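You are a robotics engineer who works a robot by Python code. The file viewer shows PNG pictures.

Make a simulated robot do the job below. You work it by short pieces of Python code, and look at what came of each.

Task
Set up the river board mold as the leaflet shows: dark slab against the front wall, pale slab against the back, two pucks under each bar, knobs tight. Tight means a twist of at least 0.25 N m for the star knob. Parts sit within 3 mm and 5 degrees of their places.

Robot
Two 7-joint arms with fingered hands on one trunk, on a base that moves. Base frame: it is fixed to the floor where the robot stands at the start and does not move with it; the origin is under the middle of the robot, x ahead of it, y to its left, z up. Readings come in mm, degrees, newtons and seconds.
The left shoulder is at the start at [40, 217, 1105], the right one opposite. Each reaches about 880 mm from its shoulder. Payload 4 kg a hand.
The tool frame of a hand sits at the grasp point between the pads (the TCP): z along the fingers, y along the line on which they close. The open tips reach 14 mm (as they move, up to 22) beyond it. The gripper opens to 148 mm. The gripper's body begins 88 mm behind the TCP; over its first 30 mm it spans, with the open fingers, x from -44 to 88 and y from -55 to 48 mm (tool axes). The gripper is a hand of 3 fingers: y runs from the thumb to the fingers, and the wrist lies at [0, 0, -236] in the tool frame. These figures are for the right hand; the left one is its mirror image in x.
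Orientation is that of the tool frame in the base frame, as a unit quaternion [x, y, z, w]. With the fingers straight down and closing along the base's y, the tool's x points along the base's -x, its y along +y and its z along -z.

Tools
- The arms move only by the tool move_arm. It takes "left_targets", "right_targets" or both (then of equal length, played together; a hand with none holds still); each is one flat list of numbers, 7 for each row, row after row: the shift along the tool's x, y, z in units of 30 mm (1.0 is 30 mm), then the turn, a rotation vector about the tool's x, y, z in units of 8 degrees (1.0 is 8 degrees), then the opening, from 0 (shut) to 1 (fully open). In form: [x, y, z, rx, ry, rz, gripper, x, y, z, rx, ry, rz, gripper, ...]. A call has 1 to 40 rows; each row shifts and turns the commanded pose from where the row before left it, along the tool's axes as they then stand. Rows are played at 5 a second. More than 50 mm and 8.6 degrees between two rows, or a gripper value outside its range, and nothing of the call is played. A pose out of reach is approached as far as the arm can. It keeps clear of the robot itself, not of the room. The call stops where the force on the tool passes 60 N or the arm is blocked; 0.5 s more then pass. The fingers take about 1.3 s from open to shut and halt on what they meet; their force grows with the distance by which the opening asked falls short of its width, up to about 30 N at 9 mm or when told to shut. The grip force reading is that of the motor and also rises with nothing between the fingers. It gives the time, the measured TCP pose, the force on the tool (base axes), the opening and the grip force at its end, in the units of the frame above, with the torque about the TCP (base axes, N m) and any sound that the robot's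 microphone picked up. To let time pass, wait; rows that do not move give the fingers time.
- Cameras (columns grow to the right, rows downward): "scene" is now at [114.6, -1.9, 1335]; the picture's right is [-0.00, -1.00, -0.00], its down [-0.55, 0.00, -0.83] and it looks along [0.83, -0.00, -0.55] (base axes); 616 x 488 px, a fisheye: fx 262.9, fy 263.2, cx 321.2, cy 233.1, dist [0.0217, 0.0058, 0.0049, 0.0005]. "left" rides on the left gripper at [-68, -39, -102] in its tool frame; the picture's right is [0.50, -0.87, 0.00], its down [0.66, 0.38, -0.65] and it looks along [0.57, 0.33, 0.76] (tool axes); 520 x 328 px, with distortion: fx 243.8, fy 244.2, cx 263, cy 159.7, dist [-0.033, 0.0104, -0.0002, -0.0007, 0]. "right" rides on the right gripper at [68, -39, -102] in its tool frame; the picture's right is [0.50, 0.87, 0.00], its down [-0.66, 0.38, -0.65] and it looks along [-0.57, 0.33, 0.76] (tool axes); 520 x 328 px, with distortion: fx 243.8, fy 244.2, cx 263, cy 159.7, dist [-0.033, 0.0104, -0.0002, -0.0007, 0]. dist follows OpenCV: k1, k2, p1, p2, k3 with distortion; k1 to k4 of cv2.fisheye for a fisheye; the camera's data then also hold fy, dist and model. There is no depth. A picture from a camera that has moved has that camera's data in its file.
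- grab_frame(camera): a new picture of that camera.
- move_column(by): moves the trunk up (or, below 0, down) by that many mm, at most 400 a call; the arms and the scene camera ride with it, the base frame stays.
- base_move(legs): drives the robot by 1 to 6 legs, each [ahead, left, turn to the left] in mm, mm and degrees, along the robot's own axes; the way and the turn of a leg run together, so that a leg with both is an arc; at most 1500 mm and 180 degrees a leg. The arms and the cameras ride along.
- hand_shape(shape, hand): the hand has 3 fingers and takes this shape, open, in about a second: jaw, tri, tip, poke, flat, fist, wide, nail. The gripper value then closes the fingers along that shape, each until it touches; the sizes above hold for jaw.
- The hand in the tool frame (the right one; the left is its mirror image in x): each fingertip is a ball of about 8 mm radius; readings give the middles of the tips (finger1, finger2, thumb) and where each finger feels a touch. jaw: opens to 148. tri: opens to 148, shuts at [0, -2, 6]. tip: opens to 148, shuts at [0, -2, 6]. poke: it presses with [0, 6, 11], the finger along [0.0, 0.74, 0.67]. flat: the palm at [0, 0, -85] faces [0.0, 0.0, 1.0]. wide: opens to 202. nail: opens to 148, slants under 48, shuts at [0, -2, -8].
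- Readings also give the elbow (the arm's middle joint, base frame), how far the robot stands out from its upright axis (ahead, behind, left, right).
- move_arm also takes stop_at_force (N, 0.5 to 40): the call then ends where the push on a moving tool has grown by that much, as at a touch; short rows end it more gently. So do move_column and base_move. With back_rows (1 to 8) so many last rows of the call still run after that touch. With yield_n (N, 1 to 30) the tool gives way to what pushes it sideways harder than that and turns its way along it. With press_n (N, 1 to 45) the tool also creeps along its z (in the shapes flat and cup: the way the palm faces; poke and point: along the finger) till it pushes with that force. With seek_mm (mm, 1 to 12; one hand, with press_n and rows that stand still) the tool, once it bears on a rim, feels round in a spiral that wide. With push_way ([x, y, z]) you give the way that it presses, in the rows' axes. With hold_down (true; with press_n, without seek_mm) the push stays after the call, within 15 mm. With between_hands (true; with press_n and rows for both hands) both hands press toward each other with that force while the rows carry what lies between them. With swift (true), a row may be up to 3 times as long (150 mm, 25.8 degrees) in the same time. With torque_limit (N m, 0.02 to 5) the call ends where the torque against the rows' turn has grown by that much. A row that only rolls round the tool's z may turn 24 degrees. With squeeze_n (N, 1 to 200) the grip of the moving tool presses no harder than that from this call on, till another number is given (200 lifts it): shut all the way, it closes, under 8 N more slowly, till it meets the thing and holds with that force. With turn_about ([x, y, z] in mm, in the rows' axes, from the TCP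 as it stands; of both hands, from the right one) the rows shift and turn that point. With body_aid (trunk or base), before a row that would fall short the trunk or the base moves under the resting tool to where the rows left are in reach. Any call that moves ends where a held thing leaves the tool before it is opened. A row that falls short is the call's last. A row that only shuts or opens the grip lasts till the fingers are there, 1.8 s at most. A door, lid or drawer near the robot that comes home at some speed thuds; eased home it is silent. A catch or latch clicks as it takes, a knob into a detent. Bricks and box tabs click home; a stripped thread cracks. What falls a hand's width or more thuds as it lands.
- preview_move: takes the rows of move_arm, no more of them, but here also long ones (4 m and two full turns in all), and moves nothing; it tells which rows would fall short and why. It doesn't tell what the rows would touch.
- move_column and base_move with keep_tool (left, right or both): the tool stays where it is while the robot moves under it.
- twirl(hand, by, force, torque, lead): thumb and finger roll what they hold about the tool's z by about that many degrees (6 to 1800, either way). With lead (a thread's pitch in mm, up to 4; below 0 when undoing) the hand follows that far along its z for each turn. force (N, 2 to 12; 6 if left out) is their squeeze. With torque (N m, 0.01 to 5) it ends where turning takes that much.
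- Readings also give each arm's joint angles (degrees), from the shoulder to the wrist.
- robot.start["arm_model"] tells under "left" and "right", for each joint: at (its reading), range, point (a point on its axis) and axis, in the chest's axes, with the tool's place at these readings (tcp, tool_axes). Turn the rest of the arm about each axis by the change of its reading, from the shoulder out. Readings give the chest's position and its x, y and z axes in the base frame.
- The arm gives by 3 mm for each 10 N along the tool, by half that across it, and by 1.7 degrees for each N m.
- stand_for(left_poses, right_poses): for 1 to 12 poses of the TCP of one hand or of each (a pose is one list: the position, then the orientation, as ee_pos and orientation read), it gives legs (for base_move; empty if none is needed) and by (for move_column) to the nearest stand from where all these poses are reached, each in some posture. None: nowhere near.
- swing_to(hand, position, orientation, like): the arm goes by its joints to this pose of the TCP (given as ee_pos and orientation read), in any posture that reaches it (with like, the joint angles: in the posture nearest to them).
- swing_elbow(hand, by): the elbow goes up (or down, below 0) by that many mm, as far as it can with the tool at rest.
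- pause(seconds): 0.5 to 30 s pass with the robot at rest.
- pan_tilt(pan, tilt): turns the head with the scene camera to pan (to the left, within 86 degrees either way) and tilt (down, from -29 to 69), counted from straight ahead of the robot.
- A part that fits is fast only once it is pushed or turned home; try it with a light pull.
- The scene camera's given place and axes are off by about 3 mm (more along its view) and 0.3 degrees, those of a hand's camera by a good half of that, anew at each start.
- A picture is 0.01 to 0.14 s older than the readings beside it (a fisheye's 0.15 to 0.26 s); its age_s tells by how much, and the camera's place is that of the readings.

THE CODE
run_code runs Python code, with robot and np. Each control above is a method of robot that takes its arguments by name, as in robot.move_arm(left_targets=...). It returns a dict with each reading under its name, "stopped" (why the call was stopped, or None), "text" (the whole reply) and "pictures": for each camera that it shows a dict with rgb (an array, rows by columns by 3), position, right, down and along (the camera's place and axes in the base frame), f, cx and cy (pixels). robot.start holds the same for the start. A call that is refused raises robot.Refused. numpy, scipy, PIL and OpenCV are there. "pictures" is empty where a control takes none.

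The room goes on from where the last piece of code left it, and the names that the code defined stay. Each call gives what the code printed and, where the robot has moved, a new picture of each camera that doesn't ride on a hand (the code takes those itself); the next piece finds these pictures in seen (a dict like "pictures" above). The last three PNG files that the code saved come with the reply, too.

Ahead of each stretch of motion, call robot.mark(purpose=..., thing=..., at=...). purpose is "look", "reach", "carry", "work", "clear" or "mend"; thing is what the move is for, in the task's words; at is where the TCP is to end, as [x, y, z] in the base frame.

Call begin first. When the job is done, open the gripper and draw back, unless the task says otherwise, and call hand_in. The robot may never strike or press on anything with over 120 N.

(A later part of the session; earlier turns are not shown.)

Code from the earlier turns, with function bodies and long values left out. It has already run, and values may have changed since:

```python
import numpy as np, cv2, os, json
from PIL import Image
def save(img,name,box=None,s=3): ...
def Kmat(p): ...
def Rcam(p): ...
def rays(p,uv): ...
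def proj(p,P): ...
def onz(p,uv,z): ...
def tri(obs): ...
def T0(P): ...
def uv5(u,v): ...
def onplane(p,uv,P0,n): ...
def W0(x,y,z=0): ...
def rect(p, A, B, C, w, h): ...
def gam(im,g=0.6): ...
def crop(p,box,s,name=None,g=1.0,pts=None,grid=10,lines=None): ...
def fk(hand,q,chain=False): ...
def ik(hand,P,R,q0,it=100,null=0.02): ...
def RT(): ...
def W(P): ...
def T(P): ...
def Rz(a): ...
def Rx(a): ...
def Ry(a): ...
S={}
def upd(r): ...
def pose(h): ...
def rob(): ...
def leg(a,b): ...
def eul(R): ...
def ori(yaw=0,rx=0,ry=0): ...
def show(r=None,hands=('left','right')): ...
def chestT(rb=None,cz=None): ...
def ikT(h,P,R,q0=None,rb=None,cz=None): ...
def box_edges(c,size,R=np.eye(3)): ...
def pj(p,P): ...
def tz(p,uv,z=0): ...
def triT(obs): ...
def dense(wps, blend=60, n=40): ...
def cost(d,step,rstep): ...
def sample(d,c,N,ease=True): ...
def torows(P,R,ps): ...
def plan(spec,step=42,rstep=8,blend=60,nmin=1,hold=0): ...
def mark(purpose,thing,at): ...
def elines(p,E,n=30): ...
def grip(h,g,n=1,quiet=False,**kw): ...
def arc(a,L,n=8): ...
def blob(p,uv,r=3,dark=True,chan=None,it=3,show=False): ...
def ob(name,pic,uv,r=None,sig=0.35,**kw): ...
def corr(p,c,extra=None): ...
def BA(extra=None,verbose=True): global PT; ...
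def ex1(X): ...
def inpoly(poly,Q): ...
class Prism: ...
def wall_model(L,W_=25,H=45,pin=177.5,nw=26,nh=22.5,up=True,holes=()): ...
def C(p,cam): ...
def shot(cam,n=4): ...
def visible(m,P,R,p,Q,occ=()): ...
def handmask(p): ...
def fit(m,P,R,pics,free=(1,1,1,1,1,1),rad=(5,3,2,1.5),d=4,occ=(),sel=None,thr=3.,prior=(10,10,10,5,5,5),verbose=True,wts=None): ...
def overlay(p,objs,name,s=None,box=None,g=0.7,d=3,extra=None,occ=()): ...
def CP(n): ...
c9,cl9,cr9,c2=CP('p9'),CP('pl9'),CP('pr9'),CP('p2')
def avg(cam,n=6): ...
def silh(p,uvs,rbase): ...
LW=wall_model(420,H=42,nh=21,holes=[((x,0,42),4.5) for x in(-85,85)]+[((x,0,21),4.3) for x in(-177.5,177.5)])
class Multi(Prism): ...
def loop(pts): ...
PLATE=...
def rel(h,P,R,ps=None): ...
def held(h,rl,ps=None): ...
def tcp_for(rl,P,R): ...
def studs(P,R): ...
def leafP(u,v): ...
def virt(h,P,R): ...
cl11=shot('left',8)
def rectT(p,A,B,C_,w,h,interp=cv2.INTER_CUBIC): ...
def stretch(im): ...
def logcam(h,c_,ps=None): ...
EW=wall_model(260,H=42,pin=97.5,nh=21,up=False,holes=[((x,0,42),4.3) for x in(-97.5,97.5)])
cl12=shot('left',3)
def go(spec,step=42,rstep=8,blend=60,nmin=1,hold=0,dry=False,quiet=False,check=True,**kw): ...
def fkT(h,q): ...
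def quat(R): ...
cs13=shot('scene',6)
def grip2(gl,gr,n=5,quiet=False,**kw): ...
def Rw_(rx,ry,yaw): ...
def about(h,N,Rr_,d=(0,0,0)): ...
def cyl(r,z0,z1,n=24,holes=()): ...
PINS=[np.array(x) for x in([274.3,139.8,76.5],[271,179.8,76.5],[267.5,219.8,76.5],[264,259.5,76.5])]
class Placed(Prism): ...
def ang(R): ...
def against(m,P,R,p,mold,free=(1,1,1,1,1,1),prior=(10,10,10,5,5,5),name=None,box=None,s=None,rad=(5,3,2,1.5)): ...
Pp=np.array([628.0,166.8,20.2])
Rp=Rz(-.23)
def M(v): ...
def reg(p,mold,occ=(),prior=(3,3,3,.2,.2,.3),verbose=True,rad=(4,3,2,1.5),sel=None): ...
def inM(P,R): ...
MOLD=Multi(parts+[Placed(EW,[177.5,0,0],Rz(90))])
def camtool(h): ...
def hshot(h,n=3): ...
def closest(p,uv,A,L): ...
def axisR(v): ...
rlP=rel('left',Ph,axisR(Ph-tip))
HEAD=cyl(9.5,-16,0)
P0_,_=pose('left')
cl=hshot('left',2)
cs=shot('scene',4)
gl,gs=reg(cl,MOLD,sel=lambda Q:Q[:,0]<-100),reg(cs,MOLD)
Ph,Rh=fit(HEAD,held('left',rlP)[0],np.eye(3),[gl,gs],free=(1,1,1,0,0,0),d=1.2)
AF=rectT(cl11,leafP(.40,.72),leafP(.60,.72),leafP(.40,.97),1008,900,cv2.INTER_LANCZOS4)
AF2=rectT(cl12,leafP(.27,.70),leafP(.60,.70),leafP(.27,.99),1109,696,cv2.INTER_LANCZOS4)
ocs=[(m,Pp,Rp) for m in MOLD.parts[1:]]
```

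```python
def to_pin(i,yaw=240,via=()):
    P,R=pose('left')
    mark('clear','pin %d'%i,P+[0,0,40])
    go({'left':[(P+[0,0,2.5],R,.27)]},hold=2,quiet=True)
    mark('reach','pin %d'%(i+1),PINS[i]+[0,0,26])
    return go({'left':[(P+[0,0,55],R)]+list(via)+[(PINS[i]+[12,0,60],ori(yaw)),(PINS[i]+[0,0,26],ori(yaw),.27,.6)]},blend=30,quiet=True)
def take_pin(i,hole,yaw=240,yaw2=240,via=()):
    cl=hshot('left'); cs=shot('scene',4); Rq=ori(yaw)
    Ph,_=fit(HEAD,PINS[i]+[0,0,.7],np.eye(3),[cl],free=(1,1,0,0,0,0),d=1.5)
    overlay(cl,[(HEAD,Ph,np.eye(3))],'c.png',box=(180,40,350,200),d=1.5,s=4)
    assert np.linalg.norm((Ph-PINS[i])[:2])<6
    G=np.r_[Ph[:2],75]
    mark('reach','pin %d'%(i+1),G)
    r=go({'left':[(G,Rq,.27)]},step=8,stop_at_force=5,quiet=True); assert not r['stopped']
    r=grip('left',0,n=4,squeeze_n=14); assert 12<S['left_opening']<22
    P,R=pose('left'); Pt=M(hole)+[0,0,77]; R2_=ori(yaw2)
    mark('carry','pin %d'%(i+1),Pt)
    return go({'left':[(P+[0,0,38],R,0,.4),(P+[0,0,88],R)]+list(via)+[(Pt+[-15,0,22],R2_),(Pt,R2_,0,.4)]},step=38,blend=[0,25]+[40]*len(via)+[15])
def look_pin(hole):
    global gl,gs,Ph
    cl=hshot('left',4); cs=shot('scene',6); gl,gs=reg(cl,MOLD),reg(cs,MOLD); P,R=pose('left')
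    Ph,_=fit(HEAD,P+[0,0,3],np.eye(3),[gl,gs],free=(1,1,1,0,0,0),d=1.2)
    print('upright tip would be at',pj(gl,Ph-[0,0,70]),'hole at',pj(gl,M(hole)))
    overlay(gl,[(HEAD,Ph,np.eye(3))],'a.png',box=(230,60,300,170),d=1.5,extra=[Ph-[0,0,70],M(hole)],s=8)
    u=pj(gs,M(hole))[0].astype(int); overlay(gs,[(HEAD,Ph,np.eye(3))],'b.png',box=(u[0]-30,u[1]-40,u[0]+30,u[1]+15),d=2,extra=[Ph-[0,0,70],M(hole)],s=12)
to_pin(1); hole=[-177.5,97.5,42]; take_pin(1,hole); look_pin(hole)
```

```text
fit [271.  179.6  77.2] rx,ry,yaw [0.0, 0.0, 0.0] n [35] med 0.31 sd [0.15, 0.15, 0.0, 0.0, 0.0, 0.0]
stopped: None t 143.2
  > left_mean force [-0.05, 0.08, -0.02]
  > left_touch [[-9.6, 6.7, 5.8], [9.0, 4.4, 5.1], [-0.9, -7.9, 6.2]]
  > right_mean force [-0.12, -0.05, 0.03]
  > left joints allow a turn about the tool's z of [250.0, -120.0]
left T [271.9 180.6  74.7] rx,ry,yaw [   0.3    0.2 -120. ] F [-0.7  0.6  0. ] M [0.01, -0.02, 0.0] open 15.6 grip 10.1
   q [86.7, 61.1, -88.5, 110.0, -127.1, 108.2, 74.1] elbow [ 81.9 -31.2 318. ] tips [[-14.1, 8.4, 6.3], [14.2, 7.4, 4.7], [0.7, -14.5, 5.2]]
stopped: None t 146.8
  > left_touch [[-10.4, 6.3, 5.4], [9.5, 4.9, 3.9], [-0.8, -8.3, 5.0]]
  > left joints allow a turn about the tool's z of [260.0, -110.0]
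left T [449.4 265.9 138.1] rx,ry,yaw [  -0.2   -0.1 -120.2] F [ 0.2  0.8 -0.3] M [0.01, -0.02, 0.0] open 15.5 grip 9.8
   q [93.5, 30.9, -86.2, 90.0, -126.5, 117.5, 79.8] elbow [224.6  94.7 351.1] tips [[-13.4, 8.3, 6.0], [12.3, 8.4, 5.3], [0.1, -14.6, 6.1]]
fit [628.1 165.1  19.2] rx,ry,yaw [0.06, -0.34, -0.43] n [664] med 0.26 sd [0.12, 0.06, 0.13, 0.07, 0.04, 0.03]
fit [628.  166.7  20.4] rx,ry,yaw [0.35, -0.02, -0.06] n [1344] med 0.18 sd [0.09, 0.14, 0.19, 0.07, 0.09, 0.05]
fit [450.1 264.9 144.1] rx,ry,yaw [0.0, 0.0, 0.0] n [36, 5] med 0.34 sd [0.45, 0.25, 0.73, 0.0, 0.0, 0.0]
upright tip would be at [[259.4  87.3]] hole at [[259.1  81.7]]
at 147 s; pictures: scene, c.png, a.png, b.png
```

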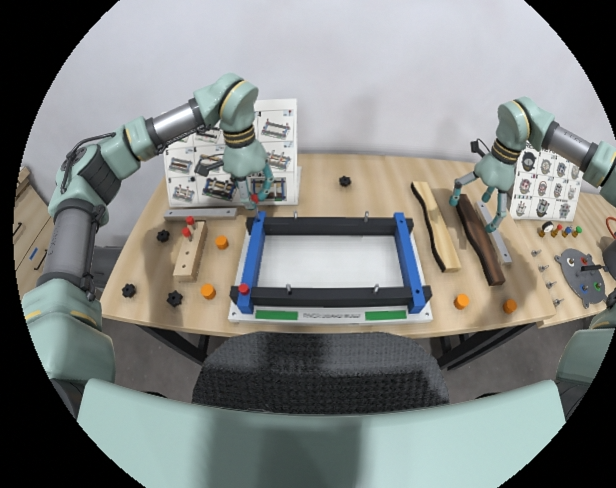

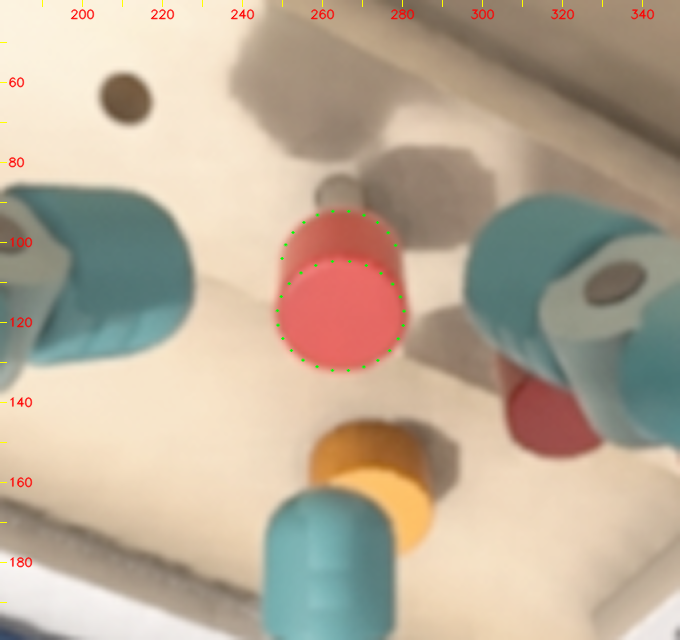

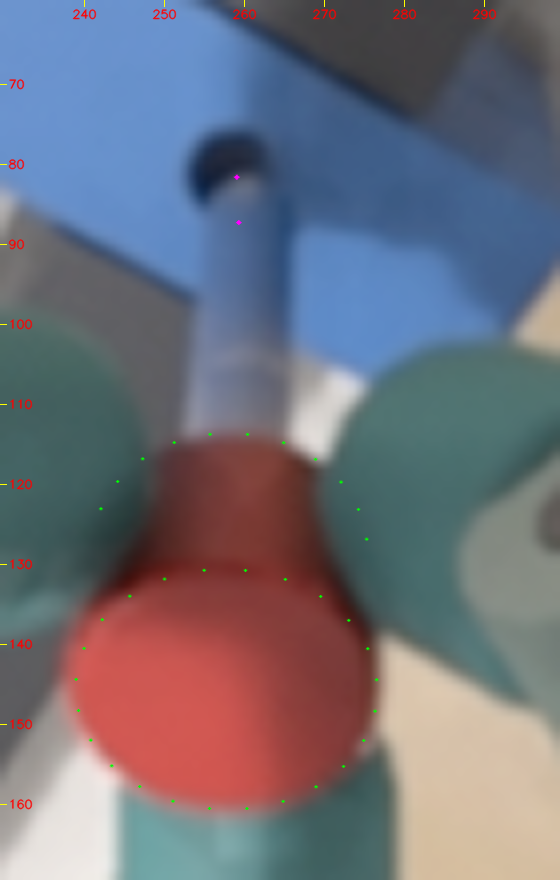

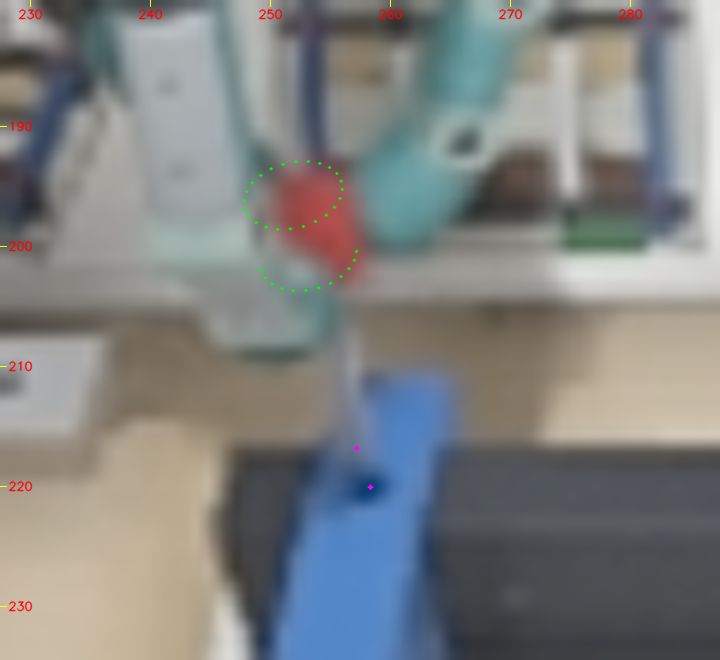

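```python
def red_top(p,P0):
    # centre pixel of the head's top face from the circle fit
    a,_=fit(HEAD,P0,np.eye(3),[p],free=(1,1,1,0,0,0),d=1.2,verbose=False); return pj(p,a)[0]
def insert_pin(i,hole,tip_uv,hole_uv,ztop=None):
    global rlP
    P,R=pose('left'); uv=red_top(gl,Ph)
    D,Pq=gl['D']; Pm=Pp+D@(P-Pq)     # the TCP as the picture puts it
    top=tz(gl,[uv],Pm[2]+2.2 if ztop is None else ztop)[0]; tip=closest(gl,tip_uv,top,70); H=tz(gl,[hole_uv],62.2)[0]
    print('tcp',Pm,'top',top,'tip',tip,'hole',H,'scene px',pj(gs,[top,tip]))
    assert np.linalg.norm((tip-H)[:2])<7
    rlP=rel('left',top,axisR(top-tip))
    Pt,Rt=tcp_for(rlP,H+[0,0,70+min(5,tip[2]-62.2)],np.eye(3))
    mark('carry','pin %d'%(i+1),Pt+[0,0,-55])
    r=go({'left':[(Pt,Rt),(Pt+[0,0,-59],Rt)]},step=4.5,rstep=1.5,blend=0,stop_at_force=7)
    print('head top',held('left',rlP)[0])
    cl=hshot('left',2); cs=shot('scene',4); g1,g2=reg(cl,MOLD),reg(cs,MOLD)
    a,_=fit(HEAD,held('left',rlP)[0],np.eye(3),[g1,g2],free=(1,1,1,0,0,0),d=1.2)
    overlay(g1,[(HEAD,a,np.eye(3))],'a.png',box=(180,10,350,190),d=1.5)
    return r
r=insert_pin(1,hole,(260.6,84.4),(258.4,81.2))
```

```text
tcp [449.6 267.1 140.1] top [451.3 265.6 142.3] tip [448.4 265.   72.4] hole [450.9 264.4  62.2] scene px [[252.6 196.1]
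 [256.7 217.3]]
stopped: stopped in row 16 (left hand): the force on the tool changed by as much as was asked; the commanded pose now lies on the row's line, as far along as the tool got t 150.9
  > left_touch [[-10.6, 5.6, 4.4], [9.1, 5.4, 4.7], [-1.3, -9.5, 6.1]]
  > left joints allow a turn about the tool's z of [260.0, -110.0]
  > stopped in row 16 (left hand) the force on the tool changed by as much as was asked; the commanded pose now lies on the row's line, as far along as the tool got
left T [449.3 265.3  77.7] rx,ry,yaw [   0.3   -2.3 -120. ] F [-0.2 -0.3  1.9] M [-0.01, 0.03, 0.03] open 16.2 grip 13.9
   q [85.5, 32.7, -84.8, 91.9, -128.6, 110.2, 83.3] elbow [216.   88.1 304.2] tips [[-14.3, 8.1, 4.8], [13.6, 7.9, 5.0], [-2.0, -13.6, 4.3]]
head top [451.  264.9  82. ]
fit [628.5 166.   19.4] rx,ry,yaw [-0.12, -0.02, -0.24] n [507] med 0.24 sd [0.11, 0.08, 0.14, 0.08, 0.04, 0.04]
fit [628.  166.8  20.4] rx,ry,yaw [0.36, -0.02, -0.06] n [1263] med 0.19 sd [0.09, 0.14, 0.2, 0.08, 0.09, 0.05]
fit [448.  262.7  84.9] rx,ry,yaw [0.0, 0.0, 0.0] n [31, 8] med 0.33 sd [1.0, 0.39, 1.4, 0.0, 0.0, 0.0]
at 151 s; pictures: scene, a.png
```

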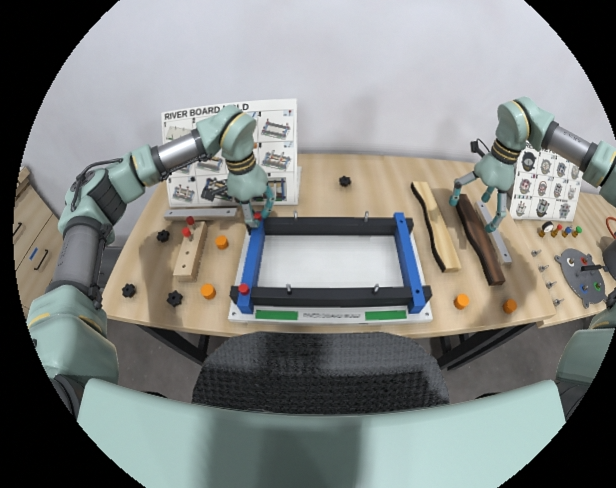

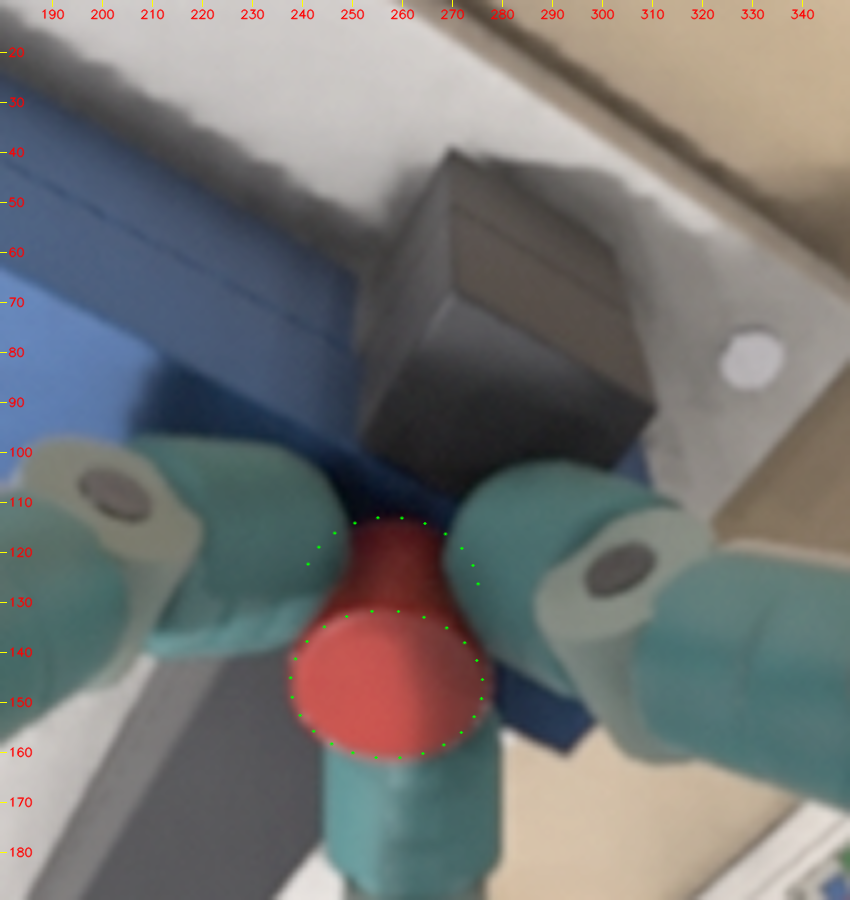

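```python
HEAD=cyl(9.9,-16,0)
def take_pin(i,yaw=240):
    cl=hshot('left'); Rq=ori(yaw)
    Ph,_=fit(HEAD,PINS[i]+[0,0,.7],np.eye(3),[cl],free=(1,1,0,0,0,0),d=1.5)
    overlay(cl,[(HEAD,Ph,np.eye(3))],'c.png',box=(180,40,350,200),d=1.5,s=4)
    assert np.linalg.norm((Ph-PINS[i])[:2])<6
    G=np.r_[Ph[:2],75]
    mark('reach','pin %d'%(i+1),G)
    r=go({'left':[(G,Rq,.27)]},step=8,stop_at_force=5,quiet=True); assert not r['stopped']
    r=grip('left',0,n=4,squeeze_n=14); assert 12<S['left_opening']<22
to_pin(2); take_pin(2)
P,R=pose('left'); hole=[177.5,-97.5,42]; Pt=M(hole)+[0,0,77]; Rq=ori(190)
mark('carry','pin 3',[520,130,185])
go({'left':[(P+[0,0,38],R,0,.4),(P+[0,0,100],R),([430,150,190],ori(222))]},step=38,blend=[0,35],quiet=True)
goal=[692,-272,90]
r=upd(robot.base_move(legs=[leg(rob(),goal)])); show(r); print(rob())
mark('carry','pin 3',Pt)
go({'left':[(Pt+[-60,10,48],Rq),(Pt+[-5,0,22],Rq),(Pt,Rq,0,.4)]},step=38,blend=[25,12]); look_pin(hole)
```

```text
fit [266.9 219.5  77.2] rx,ry,yaw [0.0, 0.0, 0.0] n [35] med 0.21 sd [0.14, 0.16, 0.0, 0.0, 0.0, 0.0]
stopped: None t 159.3
  > left_mean force [-0.3, -0.07, 0.28]
  > left_touch [[-9.4, 6.2, 6.2], [10.2, 6.9, 4.7], [1.7, -8.3, 5.9]]
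  > right_mean force [0.09, 0.2, -0.04]
  > left joints allow a turn about the tool's z of [250.0, -130.0]
left T [266.6 219.5  74.9] rx,ry,yaw [   0.     0.  -119.9] F [-0.6 -0.3  0.4] M [-0.01, 0.06, 0.0] open 15.7 grip 9.6
   q [87.0, 56.8, -88.3, 100.1, -126.8, 108.5, 68.6] elbow [ 99.1 -10.9 319.1] tips [[-13.9, 8.2, 4.9], [13.9, 8.7, 5.5], [-0.2, -13.0, 6.6]]
stopped: None t 163.9
  > left_touch [[-7.8, 5.2, 6.5], [10.1, 5.9, 6.1], [0.4, -7.5, 5.7]]
left T [518.5 151.6 191.3] rx,ry,yaw [   0.     0.  -137.8] F [-0.   0.7 -1.2] M [-0.02, -0.05, -0.05] open 14.0 grip 9.6
   q [99.1, 41.1, -81.9, 117.1, -120.4, 123.3, 76.8] elbow [260.5  58.  378.8] tips [[-12.6, 9.4, 7.1], [15.1, 8.1, 5.9], [-0.2, -13.0, 6.6]]
right T [1064.6  240.7  147.7] rx,ry,yaw [  -0.3   -0.2 -109.6] F [-0.5  0.2 -0.4] M [0.0, -0.01, -0.03] open 101.4 grip 0.1
   q [112.6, 55.1, -113.8, 91.9, -109.3, 102.3, -68.5] elbow [1194.9  -11.6  405.9] tips [[50.8, 29.7, 6.1], [-51.1, 29.7, 5.3], [-0.2, -58.7, 6.1]]
[ 694.9 -269.5   90.3]
stopped: None t 166.7
  > left_touch [[-8.1, 5.6, 5.6], [9.3, 7.1, 5.1], [1.5, -6.7, 5.9]]
  > left joints allow a turn about the tool's z of [260.0, -120.0]
left T [808.7  70.6 139.2] rx,ry,yaw [   0.1    0.1 -170. ] F [-1.  -0.2 -0.1] M [-0.03, 0.01, 0.02] open 13.9 grip 9.4
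   q [94.0, -4.4, -84.2, 105.2, -123.6, 115.8, 81.2] elbow [536.4 127.9 353.7] tips [[-12.6, 9.4, 7.1], [15.6, 9.1, 5.0], [-0.2, -13.0, 6.6]]
fit [629.8 168.   19.4] rx,ry,yaw [0.01, 0.51, -0.29] n [260] med 0.15 sd [0.18, 0.23, 0.59, 0.15, 0.11, 0.07]
fit [628.  166.4  20.5] rx,ry,yaw [0.13, -0.08, -0.09] n [1137] med 0.21 sd [0.13, 0.2, 0.31, 0.08, 0.11, 0.06]
fit [808.5  66.3 141.8] rx,ry,yaw [0.0, 0.0, 0.0] n [35, 14] med 0.25 sd [0.47, 0.18, 0.65, 0.0, 0.0, 0.0]
upright tip would be at [[258.7  89.5]] hole at [[260.   79.1]]
at 167 s; pictures: scene, c.png, a.png, b.png
```

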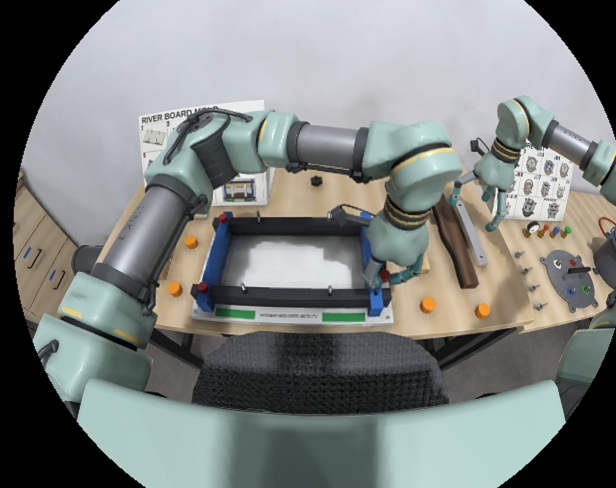

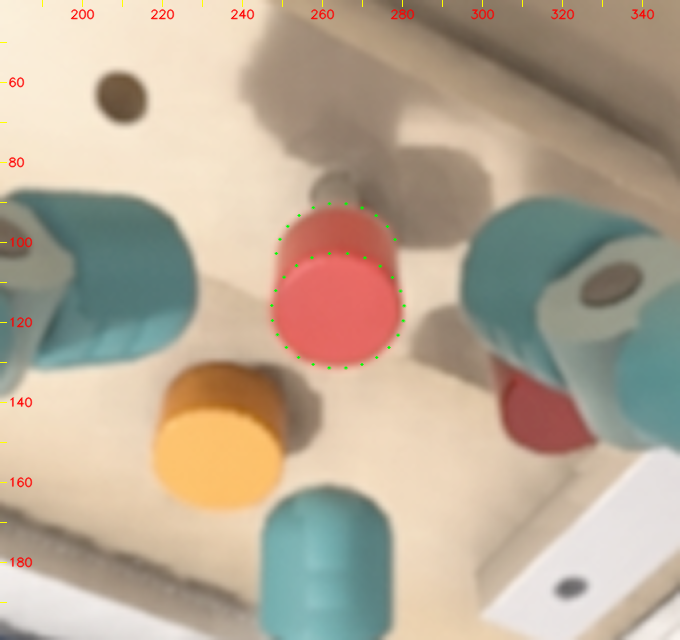

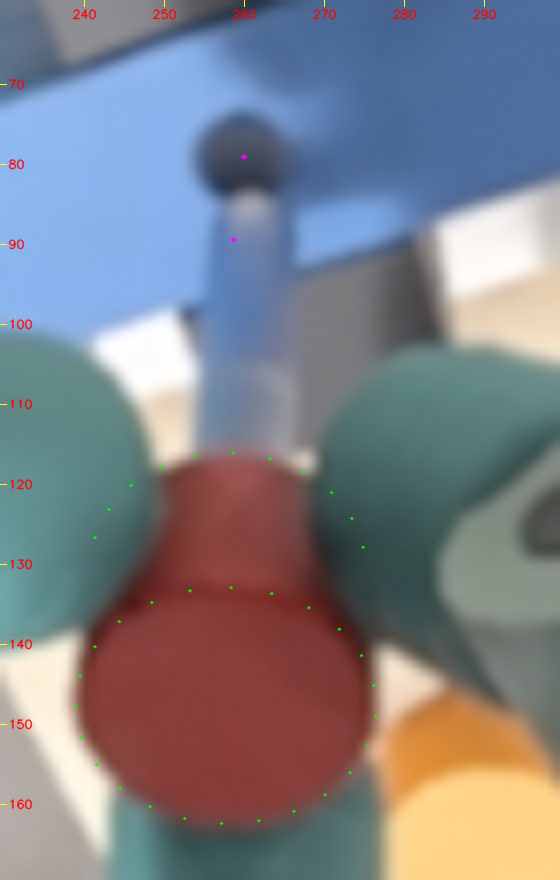

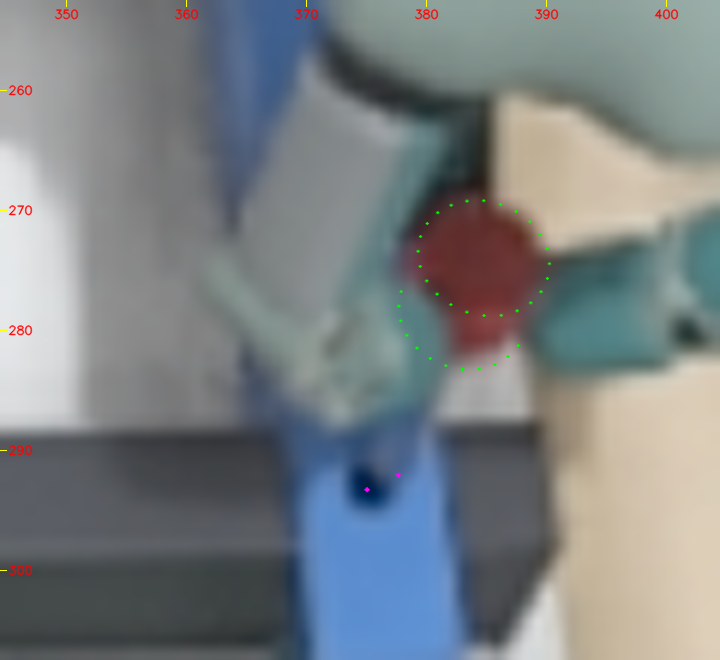

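```python
print(triT([(gl,(261,85.7)),(gs,(376.8,290.5))]))
r=insert_pin(2,hole,(261,85.7),(259.6,78.8),ztop=141.8)
```

```text
(array([806.3,  69.2,  72.8]), [array([0.4, 0.6]), array([-0.2,  0.1])])
tcp [805.9  69.6 141.6] top [808.5  66.4 141.8] tip [806.2  69.   71.9] hole [804.8  68.4  62.2] scene px [[384.8 274. ]
 [376.5 290.9]]
stopped: stopped in row 16 (left hand): the force on the tool changed by as much as was asked; the commanded pose now lies on the row's line, as far along as the tool got t 170.7
  > left_touch [[-8.2, 7.1, 4.6], [10.4, 7.1, 4.5], [-0.2, -7.0, 5.8]]
  > left joints allow a turn about the tool's z of [260.0, -110.0]
  > stopped in row 16 (left hand) the force on the tool changed by as much as was asked; the commanded pose now lies on the row's line, as far along as the tool got
left T [804.6  71.8  78.7] rx,ry,yaw [  -2.1   -2.  -170. ] F [0.2 1.  1.5] M [0.01, 0.0, 0.01] open 14.8 grip 13.6
   q [86.4, -2.2, -88.2, 106.1, -127.4, 110.1, 82.3] elbow [521.3 131.3 303.2] tips [[-11.4, 8.9, 4.5], [15.1, 9.4, 6.5], [0.0, -12.2, 5.1]]
head top [804.3  67.6  81.5]
fit [628.8 167.   22.1] rx,ry,yaw [0.21, 0.73, -0.15] n [151] med 0.15 sd [0.26, 0.27, 0.66, 0.13, 0.2, 0.11]
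fit [627.7 166.8  20.2] rx,ry,yaw [0.16, -0.26, -0.17] n [1068] med 0.21 sd [0.15, 0.2, 0.29, 0.09, 0.12, 0.07]
fit [804.9  68.6  82.2] rx,ry,yaw [0.0, 0.0, 0.0] n [28, 4] med 0.2 sd [0.56, 0.32, 0.78, 0.0, 0.0, 0.0]
at 171 s; pictures: scene, a.png
```

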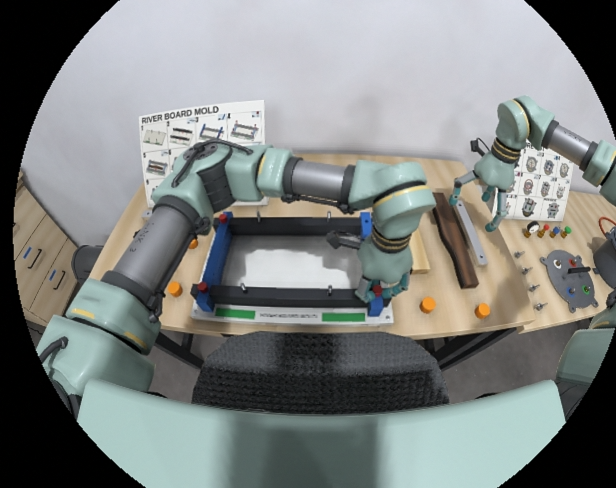

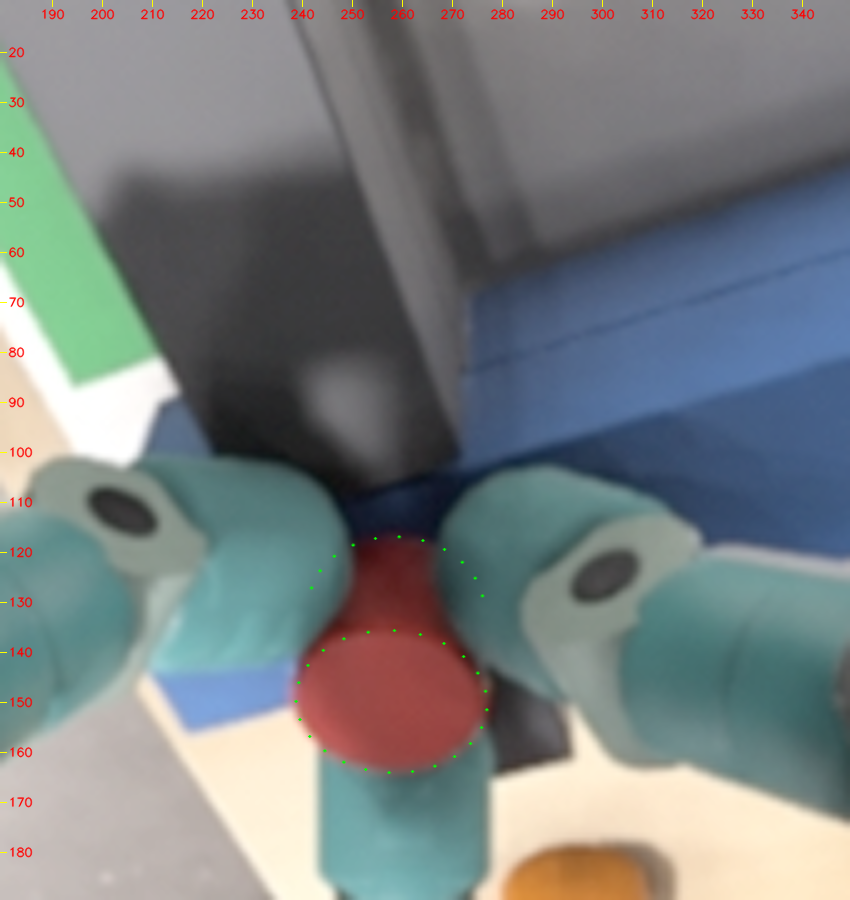

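```python
to_pin(3,via=[([720,110,142],ori(196))]); take_pin(3)
P,R=pose('left'); hole=[177.5,97.5,42]; Pt=M(hole)+[0,0,77]; Rq=ori(190)
mark('carry','pin 4',Pt)
go({'left':[(P+[0,0,38],R,0,.4),(P+[0,0,95],R),([470,225,190],ori(222)),([760,238,188],ori(194)),(Pt+[-3,-2,22],Rq),(Pt,Rq,0,.4)]},step=40,blend=[0,35,60,25,12]); look_pin(hole)
```

```text
fit [263.8 259.2  77.2] rx,ry,yaw [0.0, 0.0, 0.0] n [36] med 0.38 sd [0.18, 0.2, 0.0, 0.0, 0.0, 0.0]
stopped: None t 181.6
  > left_mean force [-0.16, 0.17, 0.08]
  > left_touch [[-10.0, 5.7, 4.5], [6.5, 3.5, 4.6], [-1.3, -10.3, 5.7]]
  > right_mean force [-0.26, 0.03, 0.07]
  > left joints allow a turn about the tool's z of [220.0, -140.0]
left T [267.1 261.5  73.7] rx,ry,yaw [   0.2   -0.  -119.8] F [ 1.   0.3 -0.6] M [0.03, -0.01, 0.01] open 16.8 grip 13.2
   q [90.5, 57.6, -93.1, 81.0, -122.7, 105.4, 50.1] elbow [181.8 -10.4 327.4] tips [[-14.7, 8.1, 4.7], [11.2, 7.3, 5.1], [-0.4, -14.8, 5.1]]
stopped: None t 187.0
  > left_touch [[-10.7, 6.0, 5.0], [7.1, 4.9, 5.7], [-1.1, -8.4, 5.7]]
  > left joints allow a turn about the tool's z of [210.0, -150.0]
left T [805.5 261.8 139.9] rx,ry,yaw [  -0.4    0.5 -170.3] F [-0.1 -0.2  0.4] M [-0.02, -0.0, 0.01] open 17.1 grip 13.8
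   q [97.2, -8.4, -91.9, 59.1, -118.7, 111.5, 40.8] elbow [560.4 120.9 368.5] tips [[-14.7, 8.1, 4.7], [11.2, 7.3, 5.1], [0.1, -14.7, 4.9]]
fit [627.1 167.4  22.1] rx,ry,yaw [-0.32, 0.52, -0.43] n [342] med 0.2 sd [0.08, 0.16, 0.34, 0.11, 0.11, 0.05]
fit [627.7 166.6  20.5] rx,ry,yaw [0.28, -0.14, -0.15] n [1321] med 0.2 sd [0.1, 0.16, 0.21, 0.07, 0.09, 0.05]
fit [803.5 259.6 142.7] rx,ry,yaw [0.0, 0.0, 0.0] n [30] med 0.19 sd [0.65, 0.4, 1.23, 0.0, 0.0, 0.0]
upright tip would be at [[259.6  85.5]] hole at [[265.7  80.8]]
at 187 s; pictures: scene, c.png, a.png, b.png
```

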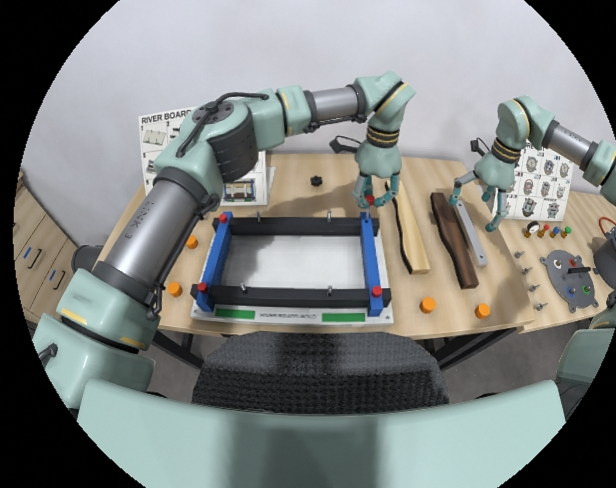

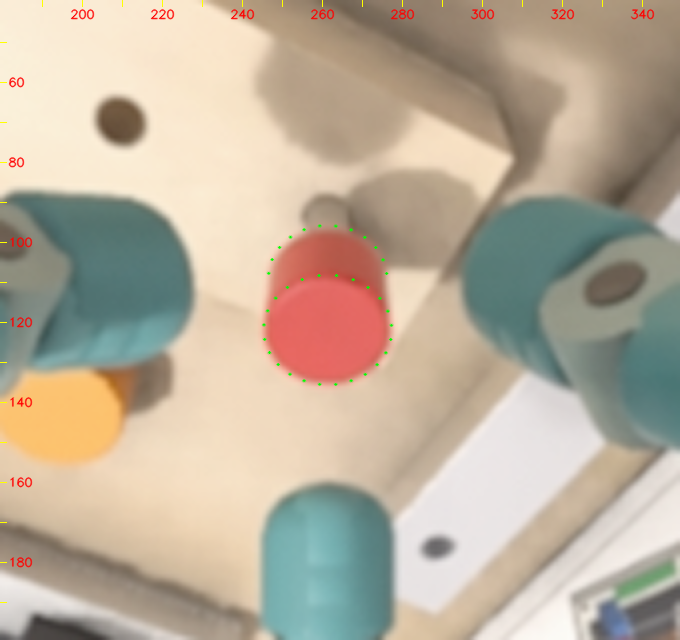

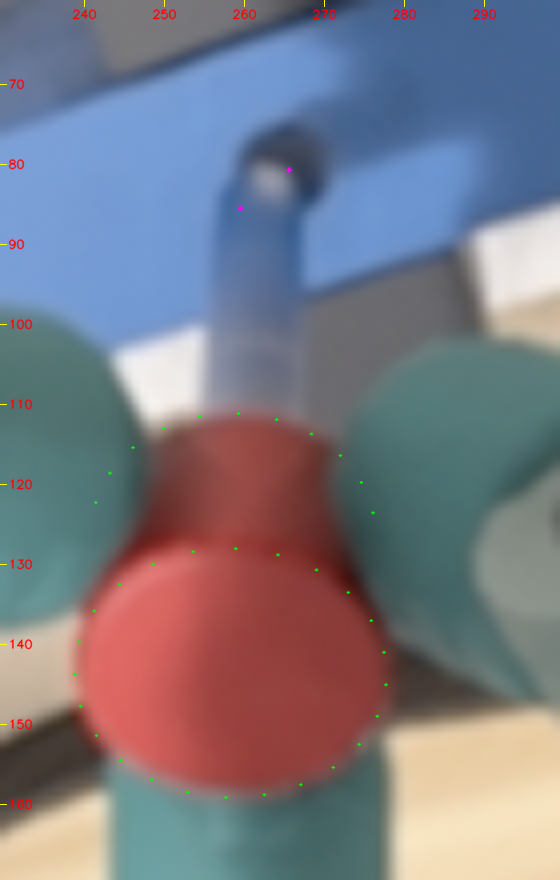

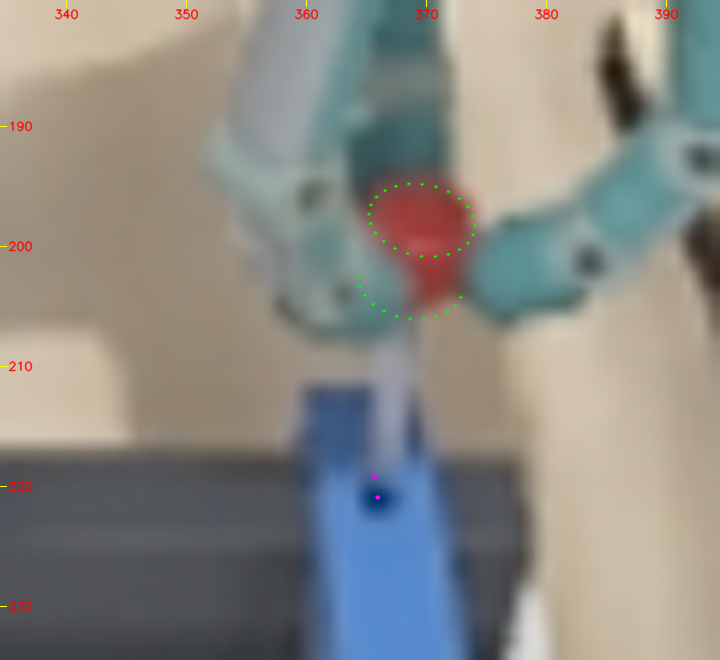

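```python
print(triT([(gl,(262.7,82.3)),(gs,(366.3,218.3))]))
r=insert_pin(3,hole,(262.7,82.3),(264.7,80.8),ztop=142.5)
```

```text
(array([803.9, 262.6,  72. ]), [array([0.9, 1.9]), array([-0.6,  0.2])])
tcp [805.  261.1 140.1] top [803.7 259.6 142.5] tip [802.1 262.6  72.6] hole [805.7 262.9  62.2] scene px [[369.7 197.9]
 [365.  218.4]]
stopped: stopped in row 16 (left hand): the force on the tool changed by as much as was asked; the commanded pose now lies on the row's line, as far along as the tool got t 191.2
  > left_touch [[-10.2, 7.0, 5.1], [6.6, 5.5, 4.8], [-0.8, -9.5, 6.9]]
  > left joints allow a turn about the tool's z of [210.0, -140.0]
  > stopped in row 16 (left hand) the force on the tool changed by as much as was asked; the commanded pose now lies on the row's line, as far along as the tool got
left T [808.3 264.7  78.9] rx,ry,yaw [  -2.6   -0.9 -170.1] F [-1.5  0.1  2.6] M [0.07, 0.03, 0.01] open 17.0 grip 14.1
   q [90.5, -8.9, -93.0, 56.2, -119.1, 106.2, 41.0] elbow [563.1 125.5 328.5] tips [[-14.0, 8.0, 5.1], [11.2, 7.3, 5.1], [0.1, -14.7, 4.9]]
head top [806.4 262.6  81.5]
fit [627.3 166.9  23.4] rx,ry,yaw [-0.27, 0.57, -0.39] n [255] med 0.25 sd [0.09, 0.14, 0.47, 0.06, 0.16, 0.05]
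fit [627.7 166.6  20.5] rx,ry,yaw [0.21, -0.09, -0.11] n [1202] med 0.2 sd [0.1, 0.16, 0.22, 0.08, 0.1, 0.05]
fit [806.7 263.8  80.9] rx,ry,yaw [0.0, 0.0, 0.0] n [30, 0] med 0.21 sd [0.64, 0.3, 0.91, 0.0, 0.0, 0.0]
at 191 s; pictures: scene, a.png
```

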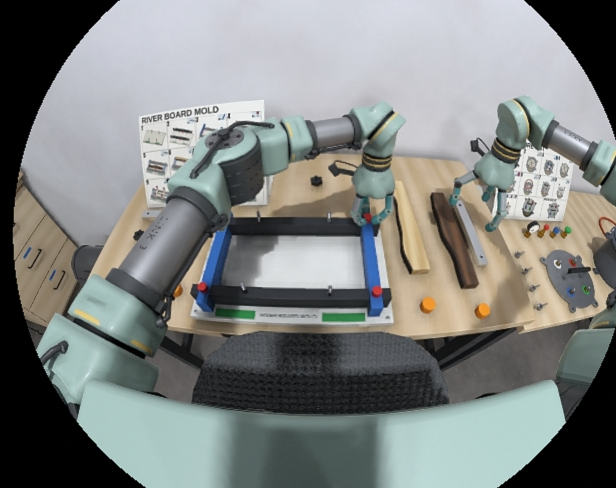

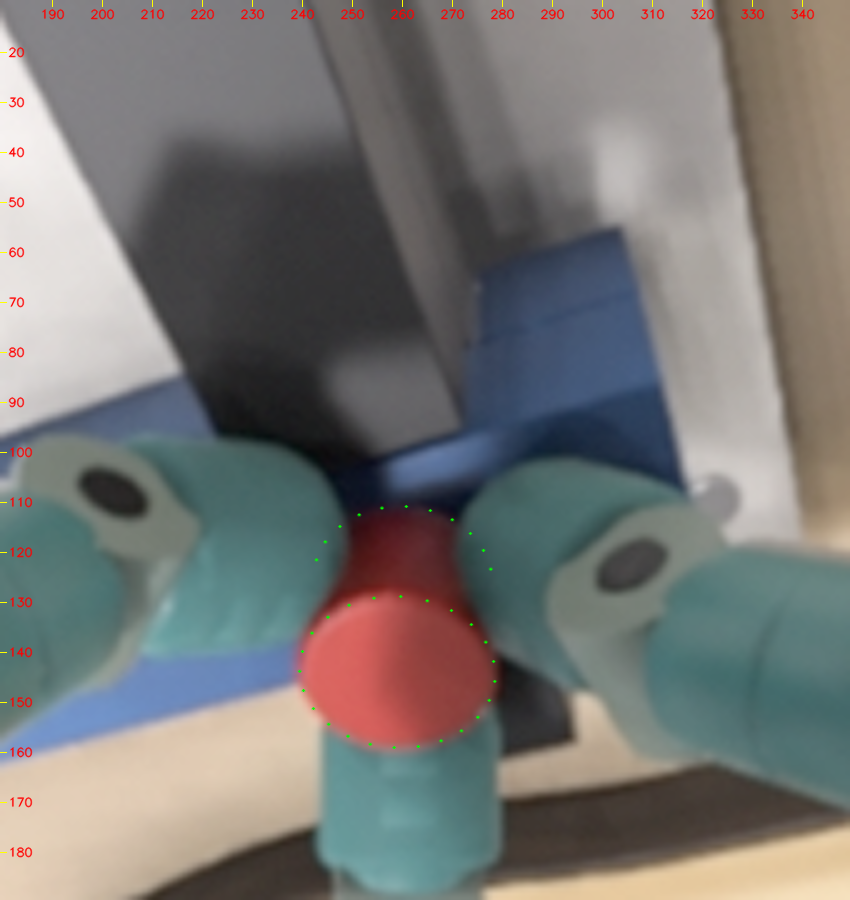

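```python
P,R=pose('left')
mark('clear','pin 4',[345,150,140])
go({'left':[(P+[0,0,2.5],R,.27)]},hold=2,quiet=True)
go({'left':[(P+[0,0,58],R),([700,200,145],ori(195),.3),([345,150,140],ori(240),.36)]},blend=[30,60])
cs20=reg(shot('scene',10),MOLD); cr20=hshot('right',4)
crop(cs20,(380,170,500,325),7,'a.png',.7); crop(cr20,(0,0,520,328),2,'b.png',.8,grid=20); crop(cr9,(200,60,410,260),5,'c.png',.8)
```

```text
stopped: None t 195.8
  > left joints allow a turn about the tool's z of [250.0, -130.0]
left T [343.2 152.3 140.8] rx,ry,yaw [  -0.6   -0.1 -120.3] F [-0.7  0.1  0.5] M [-0.02, -0.02, 0.0] open 52.7 grip 0.1
   q [96.6, 66.1, -88.9, 114.2, -123.9, 117.5, 68.5] elbow [156.1 -57.5 350.1] tips [[-29.1, 17.2, 5.8], [30.6, 17.5, 5.9], [-0.5, -33.9, 5.4]]
fit [628.2 166.8  20.2] rx,ry,yaw [0.0, -0.08, -0.16] n [1357] med 0.19 sd [0.09, 0.15, 0.2, 0.07, 0.08, 0.05]
at 196 s; pictures: scene, a.png, b.png, c.png
```

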